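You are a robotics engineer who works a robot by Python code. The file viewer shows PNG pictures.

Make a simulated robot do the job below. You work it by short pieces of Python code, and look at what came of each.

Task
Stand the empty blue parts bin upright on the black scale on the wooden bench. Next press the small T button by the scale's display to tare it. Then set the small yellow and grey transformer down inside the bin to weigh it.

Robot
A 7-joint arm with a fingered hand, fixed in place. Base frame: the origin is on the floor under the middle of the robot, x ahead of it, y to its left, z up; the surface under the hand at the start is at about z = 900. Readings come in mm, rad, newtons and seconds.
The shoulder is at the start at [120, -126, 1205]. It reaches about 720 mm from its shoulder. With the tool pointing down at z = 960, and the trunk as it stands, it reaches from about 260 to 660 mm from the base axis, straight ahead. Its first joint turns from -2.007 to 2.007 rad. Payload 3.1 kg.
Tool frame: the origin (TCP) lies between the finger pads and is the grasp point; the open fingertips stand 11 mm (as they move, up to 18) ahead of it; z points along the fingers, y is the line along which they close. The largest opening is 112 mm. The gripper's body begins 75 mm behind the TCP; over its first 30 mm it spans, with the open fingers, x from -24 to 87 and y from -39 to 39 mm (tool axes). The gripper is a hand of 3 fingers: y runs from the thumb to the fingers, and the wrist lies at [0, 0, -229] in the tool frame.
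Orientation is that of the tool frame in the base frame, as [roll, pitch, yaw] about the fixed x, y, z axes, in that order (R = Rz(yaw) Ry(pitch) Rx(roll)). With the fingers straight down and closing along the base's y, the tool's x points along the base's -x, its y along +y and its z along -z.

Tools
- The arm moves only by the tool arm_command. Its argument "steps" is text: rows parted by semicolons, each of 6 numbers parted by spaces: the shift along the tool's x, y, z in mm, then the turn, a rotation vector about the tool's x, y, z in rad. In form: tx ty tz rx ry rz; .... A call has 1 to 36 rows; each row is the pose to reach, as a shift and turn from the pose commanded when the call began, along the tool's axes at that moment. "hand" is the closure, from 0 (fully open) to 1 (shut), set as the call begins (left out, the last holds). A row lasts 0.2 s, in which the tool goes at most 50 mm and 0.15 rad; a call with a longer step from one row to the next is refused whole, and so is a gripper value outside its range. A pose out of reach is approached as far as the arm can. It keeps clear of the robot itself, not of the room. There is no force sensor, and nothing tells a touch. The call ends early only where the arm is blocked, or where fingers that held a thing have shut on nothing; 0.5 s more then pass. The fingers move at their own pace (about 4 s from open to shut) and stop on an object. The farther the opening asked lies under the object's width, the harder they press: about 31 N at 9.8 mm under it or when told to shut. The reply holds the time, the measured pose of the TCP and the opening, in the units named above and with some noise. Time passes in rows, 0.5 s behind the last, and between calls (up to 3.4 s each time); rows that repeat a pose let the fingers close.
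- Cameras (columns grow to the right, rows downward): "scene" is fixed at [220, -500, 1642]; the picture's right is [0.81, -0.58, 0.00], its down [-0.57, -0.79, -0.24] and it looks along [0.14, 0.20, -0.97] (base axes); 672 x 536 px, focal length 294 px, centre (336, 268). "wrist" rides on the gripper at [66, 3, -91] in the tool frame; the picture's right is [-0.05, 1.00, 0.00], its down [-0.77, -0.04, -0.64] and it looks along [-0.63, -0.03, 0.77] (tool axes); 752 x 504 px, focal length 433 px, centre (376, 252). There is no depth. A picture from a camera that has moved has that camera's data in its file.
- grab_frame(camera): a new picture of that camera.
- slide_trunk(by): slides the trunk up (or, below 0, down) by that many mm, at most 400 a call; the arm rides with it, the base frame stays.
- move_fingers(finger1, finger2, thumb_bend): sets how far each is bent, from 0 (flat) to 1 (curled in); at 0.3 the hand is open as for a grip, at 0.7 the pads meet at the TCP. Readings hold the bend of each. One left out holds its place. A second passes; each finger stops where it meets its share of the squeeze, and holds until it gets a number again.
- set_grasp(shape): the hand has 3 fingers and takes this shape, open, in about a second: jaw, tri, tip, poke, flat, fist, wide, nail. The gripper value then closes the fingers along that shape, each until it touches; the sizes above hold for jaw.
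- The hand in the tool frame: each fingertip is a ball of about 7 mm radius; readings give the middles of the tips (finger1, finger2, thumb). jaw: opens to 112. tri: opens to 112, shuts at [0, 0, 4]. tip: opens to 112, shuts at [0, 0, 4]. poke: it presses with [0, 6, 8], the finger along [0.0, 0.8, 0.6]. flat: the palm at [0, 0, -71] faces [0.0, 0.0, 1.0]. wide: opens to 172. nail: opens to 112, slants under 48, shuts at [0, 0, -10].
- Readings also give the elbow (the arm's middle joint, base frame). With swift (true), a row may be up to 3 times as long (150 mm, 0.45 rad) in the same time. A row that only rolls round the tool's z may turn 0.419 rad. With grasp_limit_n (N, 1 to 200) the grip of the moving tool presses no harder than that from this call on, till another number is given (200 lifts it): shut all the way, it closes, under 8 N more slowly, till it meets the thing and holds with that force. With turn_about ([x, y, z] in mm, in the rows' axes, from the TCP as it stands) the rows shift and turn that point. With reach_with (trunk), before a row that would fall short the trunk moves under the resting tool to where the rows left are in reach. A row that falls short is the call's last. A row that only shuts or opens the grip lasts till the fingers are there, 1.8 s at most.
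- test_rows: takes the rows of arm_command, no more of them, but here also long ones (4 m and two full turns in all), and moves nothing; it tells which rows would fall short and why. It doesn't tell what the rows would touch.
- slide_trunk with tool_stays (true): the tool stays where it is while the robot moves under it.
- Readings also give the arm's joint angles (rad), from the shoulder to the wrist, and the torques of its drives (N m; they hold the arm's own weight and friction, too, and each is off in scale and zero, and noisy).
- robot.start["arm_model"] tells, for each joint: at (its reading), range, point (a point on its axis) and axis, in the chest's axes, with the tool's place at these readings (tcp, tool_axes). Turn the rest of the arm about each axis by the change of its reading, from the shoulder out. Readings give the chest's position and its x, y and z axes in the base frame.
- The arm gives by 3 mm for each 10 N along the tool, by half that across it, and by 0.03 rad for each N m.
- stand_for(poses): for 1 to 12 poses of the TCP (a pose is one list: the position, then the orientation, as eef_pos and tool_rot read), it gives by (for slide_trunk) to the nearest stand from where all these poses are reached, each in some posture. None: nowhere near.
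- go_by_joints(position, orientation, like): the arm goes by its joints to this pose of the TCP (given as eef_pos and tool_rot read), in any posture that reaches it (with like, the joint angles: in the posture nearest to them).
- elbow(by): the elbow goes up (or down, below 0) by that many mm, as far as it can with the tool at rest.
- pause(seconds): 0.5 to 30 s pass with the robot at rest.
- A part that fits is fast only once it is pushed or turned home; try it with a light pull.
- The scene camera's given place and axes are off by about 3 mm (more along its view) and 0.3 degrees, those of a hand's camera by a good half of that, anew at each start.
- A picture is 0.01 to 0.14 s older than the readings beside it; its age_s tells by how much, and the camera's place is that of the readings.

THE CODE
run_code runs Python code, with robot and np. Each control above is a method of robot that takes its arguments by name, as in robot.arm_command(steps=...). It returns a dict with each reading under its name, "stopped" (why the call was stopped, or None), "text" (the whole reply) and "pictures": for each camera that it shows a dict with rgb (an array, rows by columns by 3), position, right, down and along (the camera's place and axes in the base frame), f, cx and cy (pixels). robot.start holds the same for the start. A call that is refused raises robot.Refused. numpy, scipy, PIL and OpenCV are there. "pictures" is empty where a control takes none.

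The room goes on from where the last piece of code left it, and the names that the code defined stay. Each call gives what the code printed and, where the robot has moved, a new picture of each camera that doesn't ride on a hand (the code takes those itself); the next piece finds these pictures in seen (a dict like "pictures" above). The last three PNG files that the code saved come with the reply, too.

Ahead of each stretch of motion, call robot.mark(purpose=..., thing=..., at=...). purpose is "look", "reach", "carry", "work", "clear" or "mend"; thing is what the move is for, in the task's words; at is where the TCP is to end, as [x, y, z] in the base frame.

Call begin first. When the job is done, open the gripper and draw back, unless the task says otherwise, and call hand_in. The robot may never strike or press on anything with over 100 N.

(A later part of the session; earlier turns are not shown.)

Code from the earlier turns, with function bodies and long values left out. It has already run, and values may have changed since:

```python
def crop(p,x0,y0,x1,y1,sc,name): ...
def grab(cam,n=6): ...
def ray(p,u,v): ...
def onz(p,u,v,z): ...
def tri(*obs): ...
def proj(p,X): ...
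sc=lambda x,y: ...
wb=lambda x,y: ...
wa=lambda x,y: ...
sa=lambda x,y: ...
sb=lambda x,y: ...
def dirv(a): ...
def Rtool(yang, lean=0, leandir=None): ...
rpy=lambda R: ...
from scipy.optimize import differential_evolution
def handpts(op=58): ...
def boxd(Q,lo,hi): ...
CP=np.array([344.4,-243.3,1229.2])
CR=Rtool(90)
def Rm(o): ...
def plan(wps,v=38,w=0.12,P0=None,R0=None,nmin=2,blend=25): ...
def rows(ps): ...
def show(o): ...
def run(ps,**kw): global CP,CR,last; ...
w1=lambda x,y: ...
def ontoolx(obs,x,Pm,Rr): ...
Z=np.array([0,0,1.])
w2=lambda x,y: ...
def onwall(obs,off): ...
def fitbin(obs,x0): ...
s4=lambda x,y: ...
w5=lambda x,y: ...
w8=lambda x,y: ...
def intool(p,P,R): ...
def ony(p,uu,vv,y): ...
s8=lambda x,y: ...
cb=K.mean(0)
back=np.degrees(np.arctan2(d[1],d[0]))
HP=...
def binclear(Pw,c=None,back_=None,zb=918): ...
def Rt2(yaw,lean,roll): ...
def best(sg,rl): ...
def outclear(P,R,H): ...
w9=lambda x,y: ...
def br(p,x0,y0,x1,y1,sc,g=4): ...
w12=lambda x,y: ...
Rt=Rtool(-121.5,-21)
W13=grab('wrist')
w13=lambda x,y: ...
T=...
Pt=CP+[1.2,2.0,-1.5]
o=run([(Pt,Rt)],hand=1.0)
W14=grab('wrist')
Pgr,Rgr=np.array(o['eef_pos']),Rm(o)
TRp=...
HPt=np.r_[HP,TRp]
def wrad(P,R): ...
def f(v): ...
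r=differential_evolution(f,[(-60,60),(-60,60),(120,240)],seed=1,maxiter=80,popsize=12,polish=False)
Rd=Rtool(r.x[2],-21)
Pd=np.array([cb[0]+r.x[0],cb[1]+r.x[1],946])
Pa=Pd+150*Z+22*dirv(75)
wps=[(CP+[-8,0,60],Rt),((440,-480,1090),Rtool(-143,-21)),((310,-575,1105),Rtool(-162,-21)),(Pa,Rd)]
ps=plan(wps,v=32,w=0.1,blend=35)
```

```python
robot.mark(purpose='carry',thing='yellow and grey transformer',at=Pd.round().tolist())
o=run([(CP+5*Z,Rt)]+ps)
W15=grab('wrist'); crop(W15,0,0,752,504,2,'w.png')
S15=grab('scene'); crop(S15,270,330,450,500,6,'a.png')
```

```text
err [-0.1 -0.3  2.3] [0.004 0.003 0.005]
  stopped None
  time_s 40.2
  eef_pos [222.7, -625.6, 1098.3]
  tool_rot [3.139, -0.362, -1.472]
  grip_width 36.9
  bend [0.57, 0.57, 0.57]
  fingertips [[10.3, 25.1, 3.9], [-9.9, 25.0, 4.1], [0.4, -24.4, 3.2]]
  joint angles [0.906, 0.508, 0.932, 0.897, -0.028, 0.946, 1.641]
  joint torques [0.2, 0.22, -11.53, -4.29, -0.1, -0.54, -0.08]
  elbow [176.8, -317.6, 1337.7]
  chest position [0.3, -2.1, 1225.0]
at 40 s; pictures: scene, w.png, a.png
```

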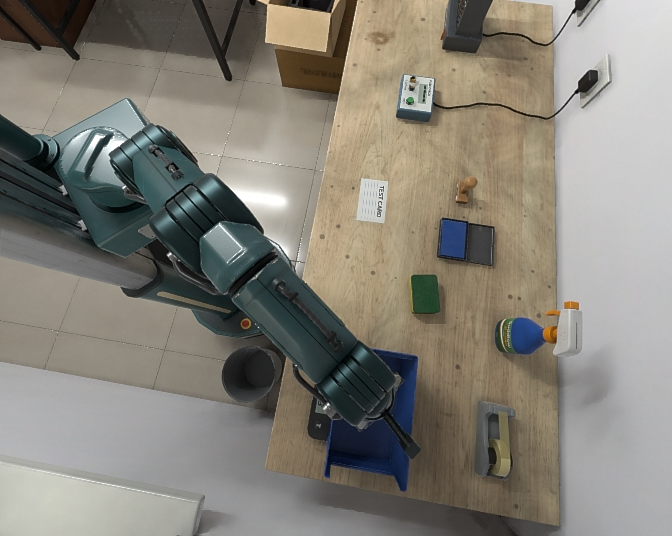

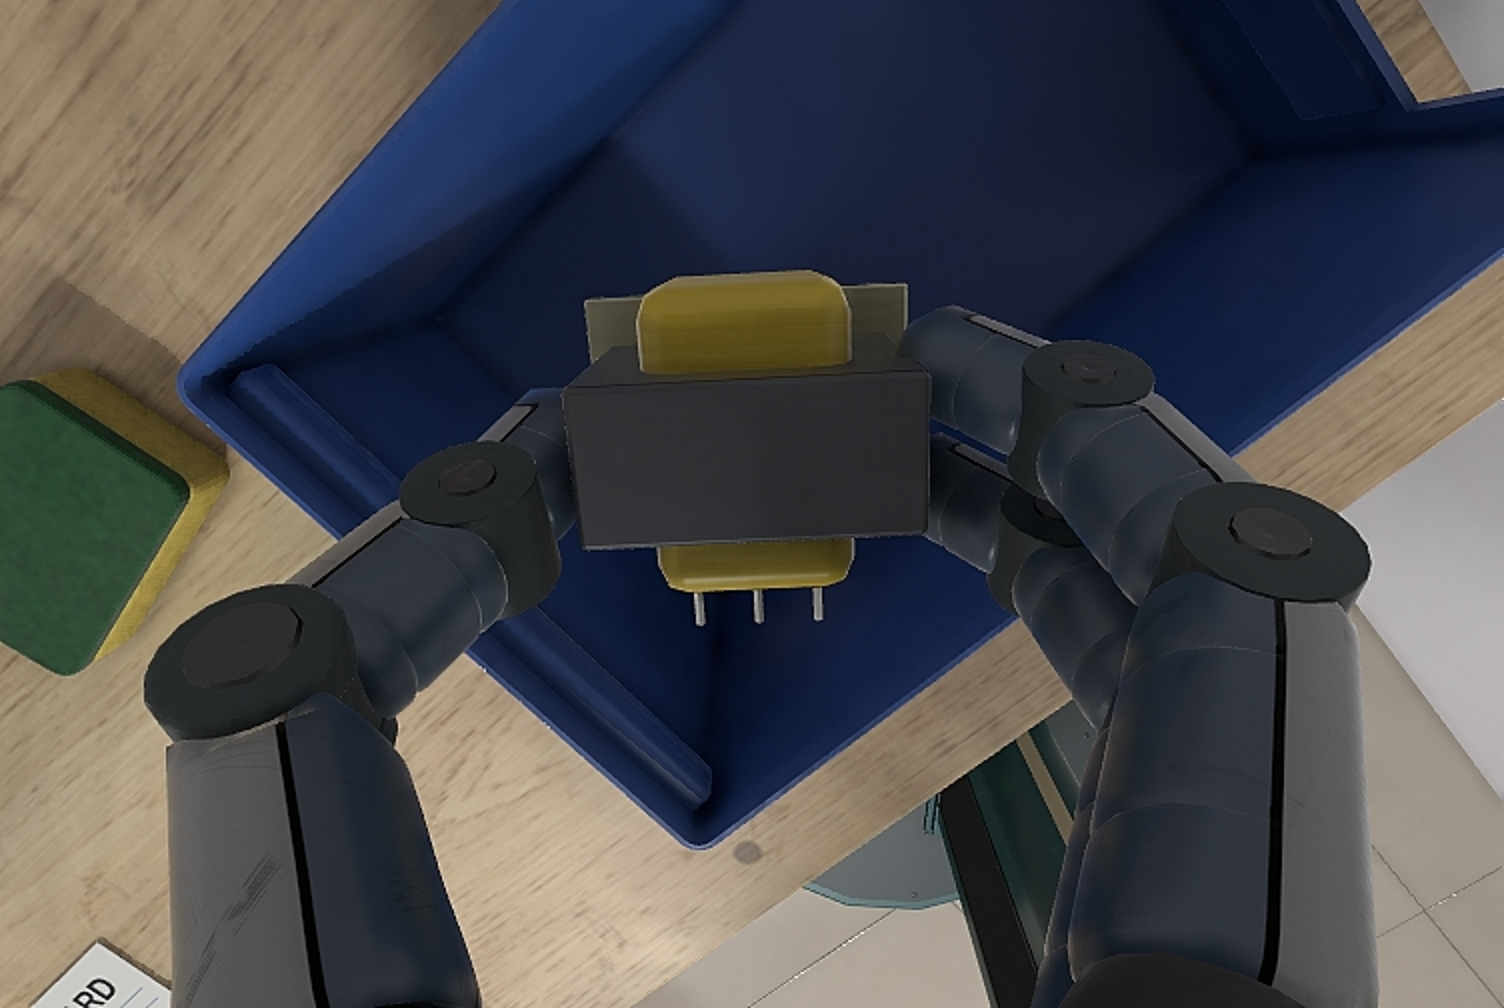

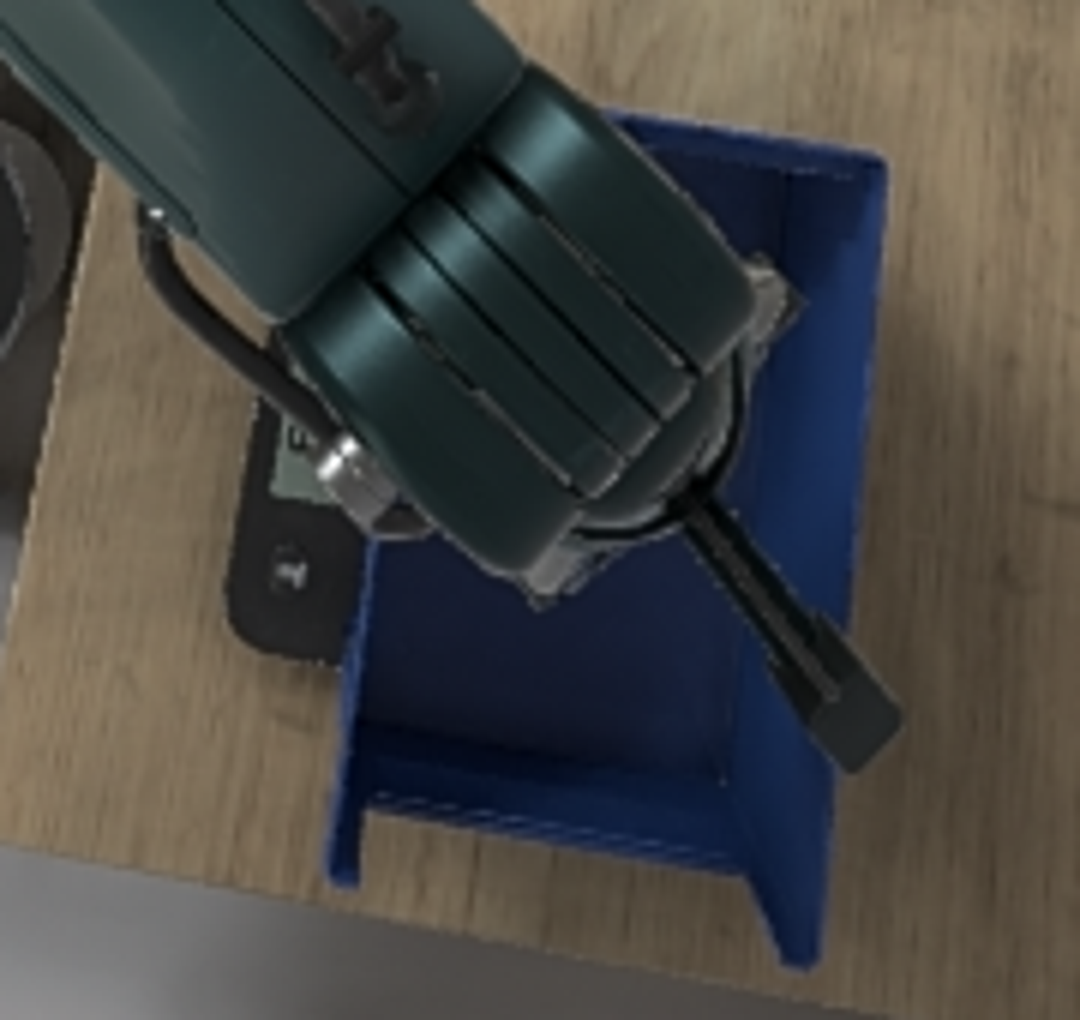

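```python
w15=lambda x,y:(W15,x/2,y/2)
AB=np.c_[dirv(back),dirv(back+90)]
q=[((onz(*w15(*p),1040)-cb)@AB).round(1) for p in [(499,0),(300,240),(800,781),(1400,333),(300,501),(600,772)]];print(q)
print(tri(w15(697,852),s8(440,84)),tri(w15(176,385),s8(889,152)))
ps=plan([(Pd+2*Z,Rd)],v=17)
if abs(q[2][1]-74)<4 and abs(q[0][1]+74)<4:
    o=run(ps)
    W16=grab('wrist'); crop(W16,0,0,752,504,2,'w.png')
    S16=grab('scene'); crop(S16,270,330,450,500,6,'a.png')
```

```text
[array([ 22.2, -76.4]), array([ 78.7, -74.7]), array([87.5, 76.1]), array([-62.7,  75.9]), array([119.3, -42.6]), array([119.9,  44.1])]
(array([ 229.2, -512.7, 1042.1]), [0.5, 0.5]) (array([ 335.3, -616. , 1040.5]), [0.1, 0.1])
err [-0.4  0.4  1.2] [-0.001 -0.003 -0.001]
  stopped None
  time_s 42.7
  eef_pos [216.7, -646.1, 949.2]
  tool_rot [-3.139, -0.368, -1.479]
  grip_width 36.9
  bend [0.57, 0.57, 0.57]
  fingertips [[10.3, 25.1, 3.9], [-9.9, 25.0, 4.1], [0.4, -24.4, 3.2]]
  joint angles [0.998, 0.414, 1.339, 0.747, -0.035, 0.686, 1.663]
  joint torques [-0.27, 0.55, -12.8, -3.73, -0.01, -0.53, -0.09]
  elbow [173.2, -349.3, 1245.2]
  chest position [0.3, -2.3, 1225.0]
at 43 s; pictures: scene, w.png, a.png
```

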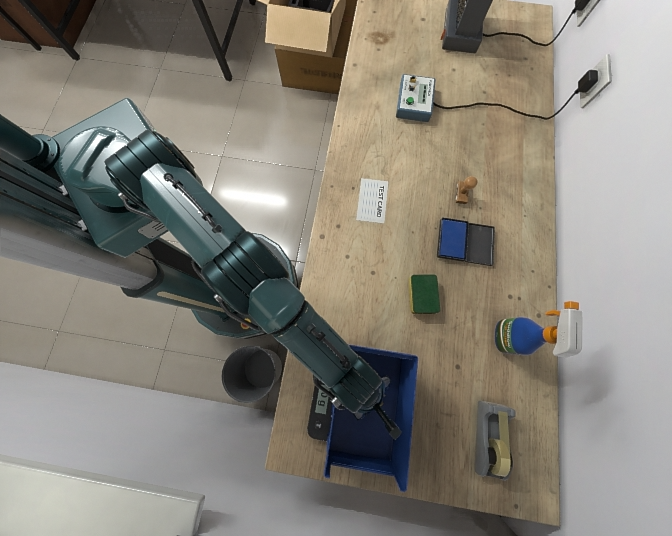

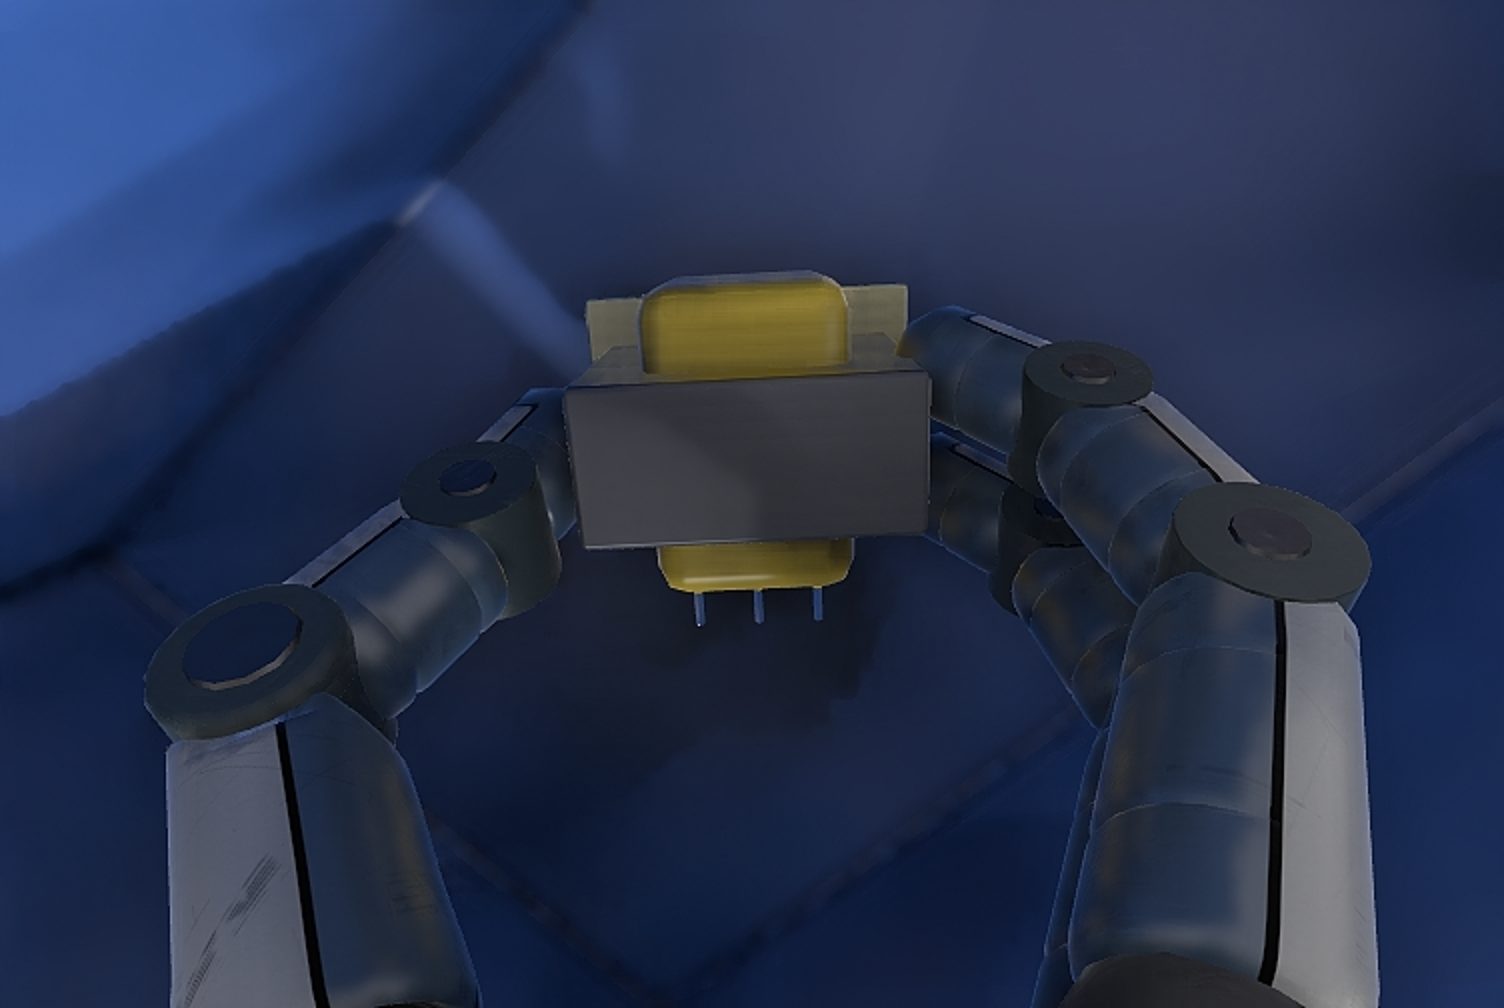

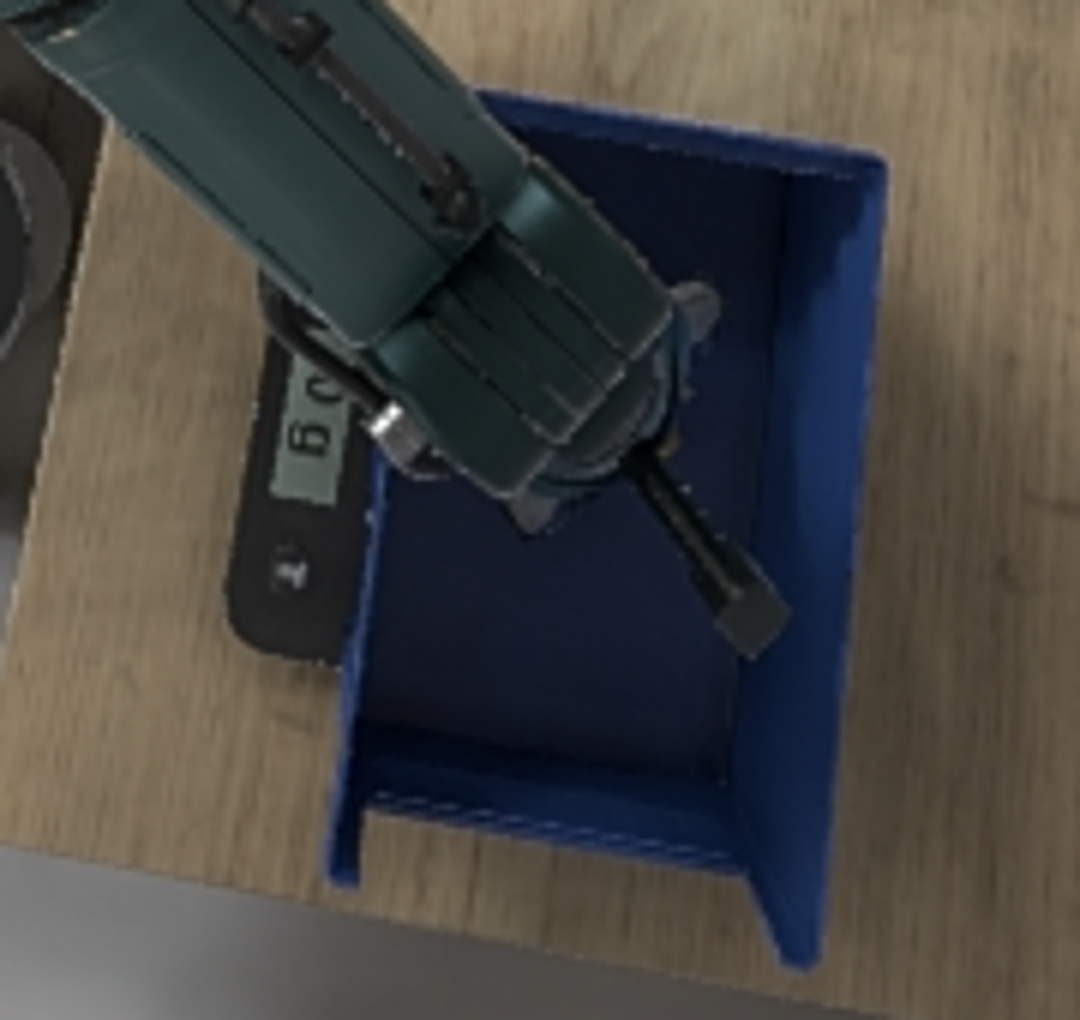

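```python
o=run([(CP-3*Z,Rd),(CP-5*Z,Rd)])
S16=grab('scene'); crop(S16,290,360,380,450,8,'a.png')
```

```text
err [ 0.4 -1.3  1.9] [-0.001 -0.002 -0.003]
  stopped None
  time_s 43.2
  eef_pos [217.5, -647.8, 944.9]
  tool_rot [-3.14, -0.368, -1.481]
  grip_width 36.9
  bend [0.57, 0.57, 0.57]
  fingertips [[10.3, 25.1, 3.9], [-9.9, 25.0, 4.1], [-0.5, -26.4, 3.6]]
  joint angles [1.002, 0.407, 1.353, 0.737, -0.038, 0.682, 1.669]
  joint torques [0.62, -0.54, -10.76, -3.5, -0.07, -0.18, 0.01]
  elbow [172.0, -352.1, 1241.4]
  chest position [0.2, -1.7, 1225.1]
at 43 s; pictures: scene, a.png
```

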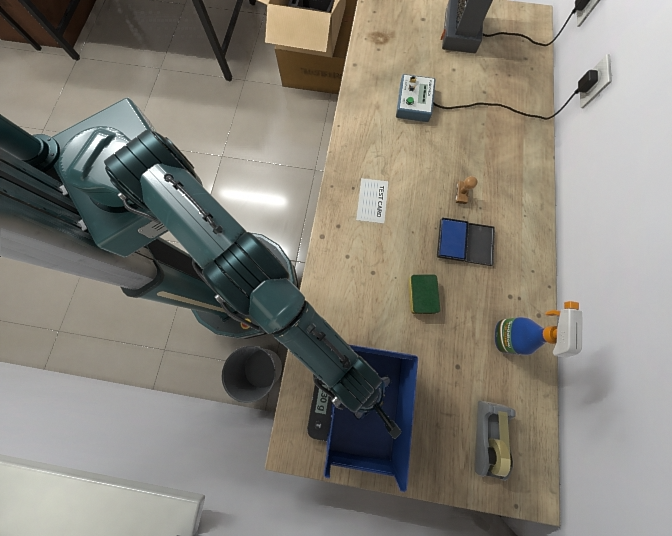

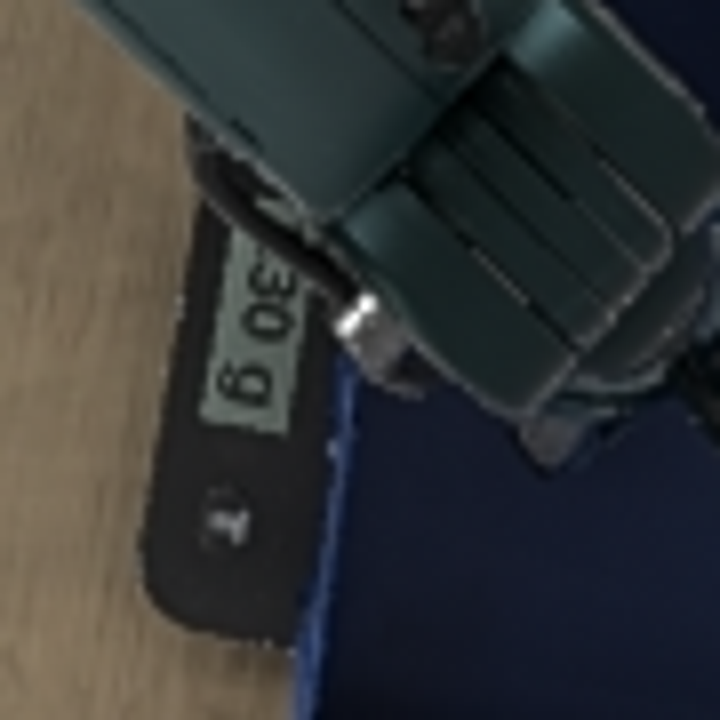

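```python
Pe=np.array([270,-440,1160.])
robot.mark(purpose='clear',thing='yellow and grey transformer',at=Pe.tolist())
o=run([(CP,CR)],hand=0.5)
if o['grip_width']>49:
    ps=plan([(Pa,Rd),(Pa+[10,45,40],Rd),(Pe,Rtool(-160,-15))],v=26,blend=25)
    t=robot.test_rows(steps=rows(ps));print(t['text'])
    if 'every row is in reach' in t['text']: o=run(ps)
W17=grab('wrist'); crop(W17,0,0,752,504,1,'w.png')
S17=grab('scene'); crop(S17,270,330,450,500,6,'a.png')
```

```text
err [ 0.3 -1.5  1.2] [-0.001 -0.002 -0.001]
  stopped None
  time_s 44.8
  eef_pos [217.4, -648.0, 944.2]
  tool_rot [-3.14, -0.368, -1.479]
  grip_width 55.5
  bend [0.5, 0.5, 0.5]
  fingertips [[9.4, 34.8, 5.6], [-9.8, 34.6, 4.0], [0.5, -36.2, 3.0]]
  joint angles [1.005, 0.403, 1.358, 0.733, -0.037, 0.682, 1.667]
  joint torques [0.0, -0.06, -11.59, -3.36, -0.05, -0.29, -0.03]
  elbow [171.9, -352.0, 1240.0]
  chest position [0.2, -1.9, 1225.0]
every row is in reach
fingertips at the last pose, as now bent (base frame): [[241.0, -462.0, 1159.0], [234.0, -444.0, 1154.0], [303.0, -428.0, 1158.0]]
err [ 0.3 -0.6  0.5] [0.003 0.002 0.003]
  stopped None
  time_s 48.4
  eef_pos [270.3, -440.6, 1160.5]
  tool_rot [3.141, -0.258, -1.219]
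  grip_width 55.5
  bend [0.5, 0.5, 0.5]
  fingertips [[9.4, 34.8, 5.6], [-9.8, 34.6, 4.0], [0.5, -36.2, 3.0]]
  joint angles [0.501, 0.864, 0.3, 1.672, 0.047, 0.913, 1.401]
  joint torques [0.54, -0.35, -6.57, -3.78, -0.01, -0.12, 0.0]
  elbow [206.0, -166.2, 1440.3]
  chest position [1.0, -1.0, 1225.8]
at 48 s; pictures: scene, w.png, a.png
```

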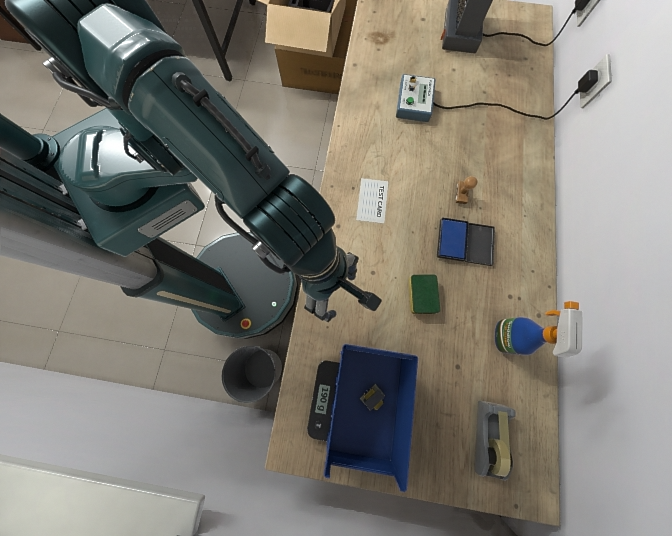

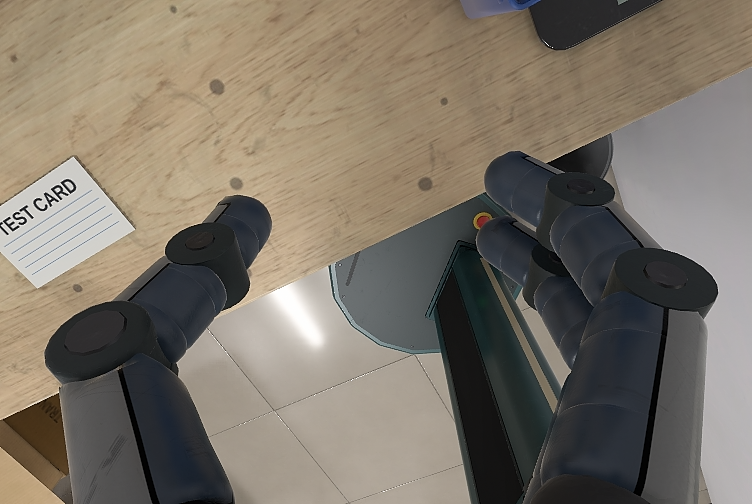

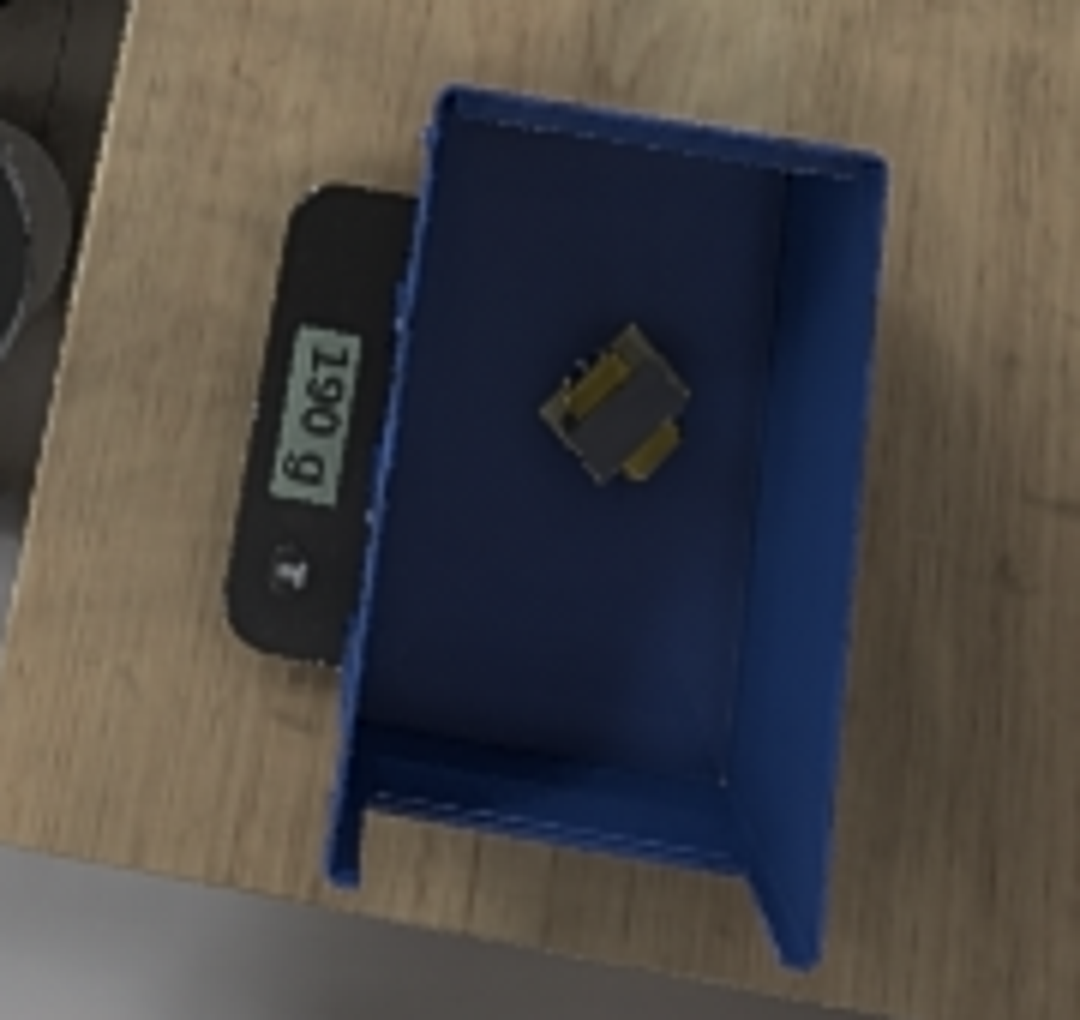

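```python
o=run([(CP,CR)],hand=0)
S18=grab('scene'); crop(S18,270,330,450,500,5,'a.png')
```

```text
err [ 0.3 -0.6  0.5] [0.003 0.002 0.003]
  stopped None
  time_s 49.4
  eef_pos [270.3, -440.6, 1160.5]
  tool_rot [3.141, -0.258, -1.219]
  grip_width 110.2
  bend [0.3, 0.3, 0.31]
  fingertips [[9.8, 63.7, 3.6], [-9.0, 62.8, 3.6], [-0.1, -63.1, 3.4]]
  joint angles [0.501, 0.864, 0.302, 1.67, 0.047, 0.915, 1.403]
  joint torques [0.19, 0.06, -7.0, -3.49, -0.02, -0.21, -0.03]
  elbow [206.0, -166.2, 1440.3]
  chest position [1.0, -0.7, 1225.8]
at 49 s; pictures: scene, a.png
```

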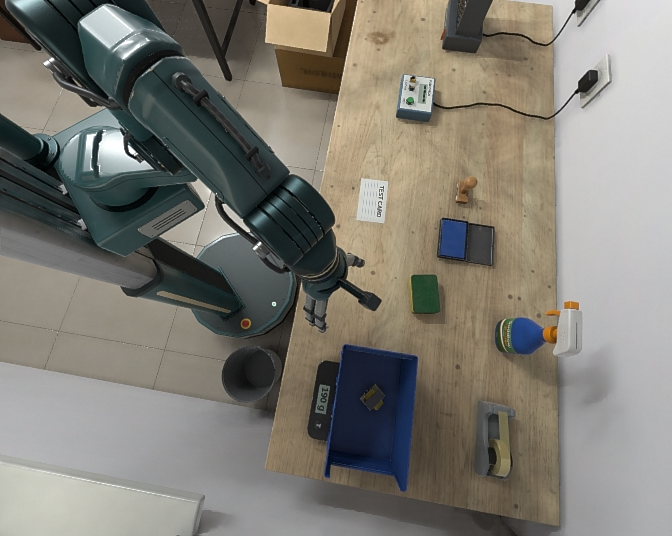

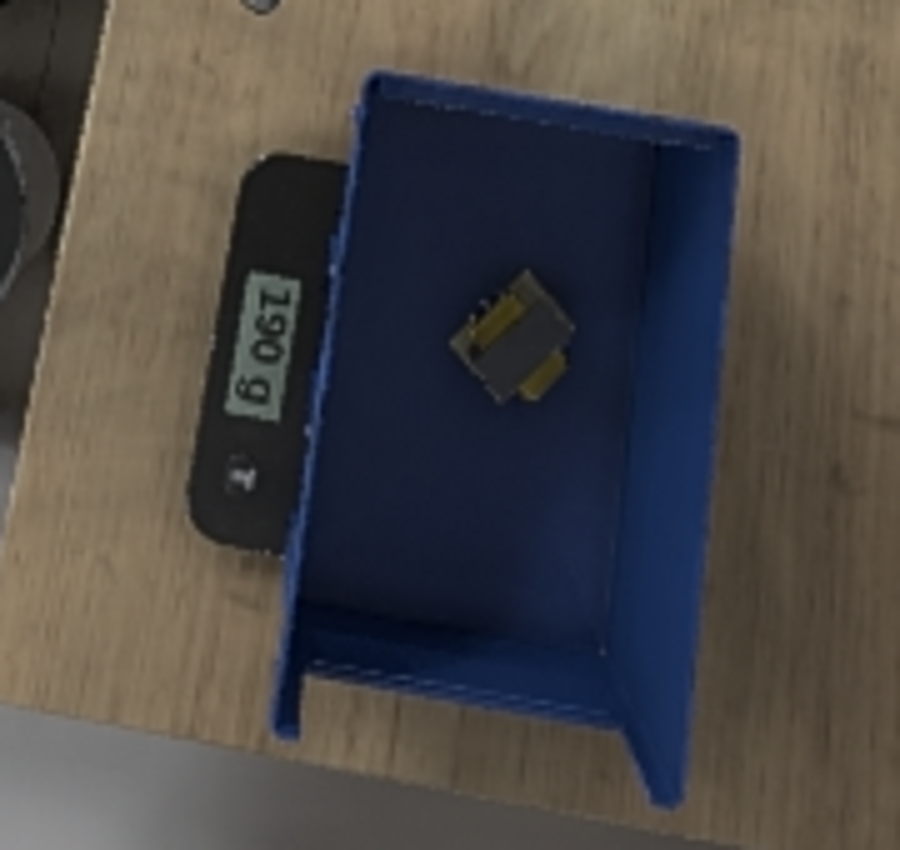

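Request:
hand_in()

```text
Handed in.
```

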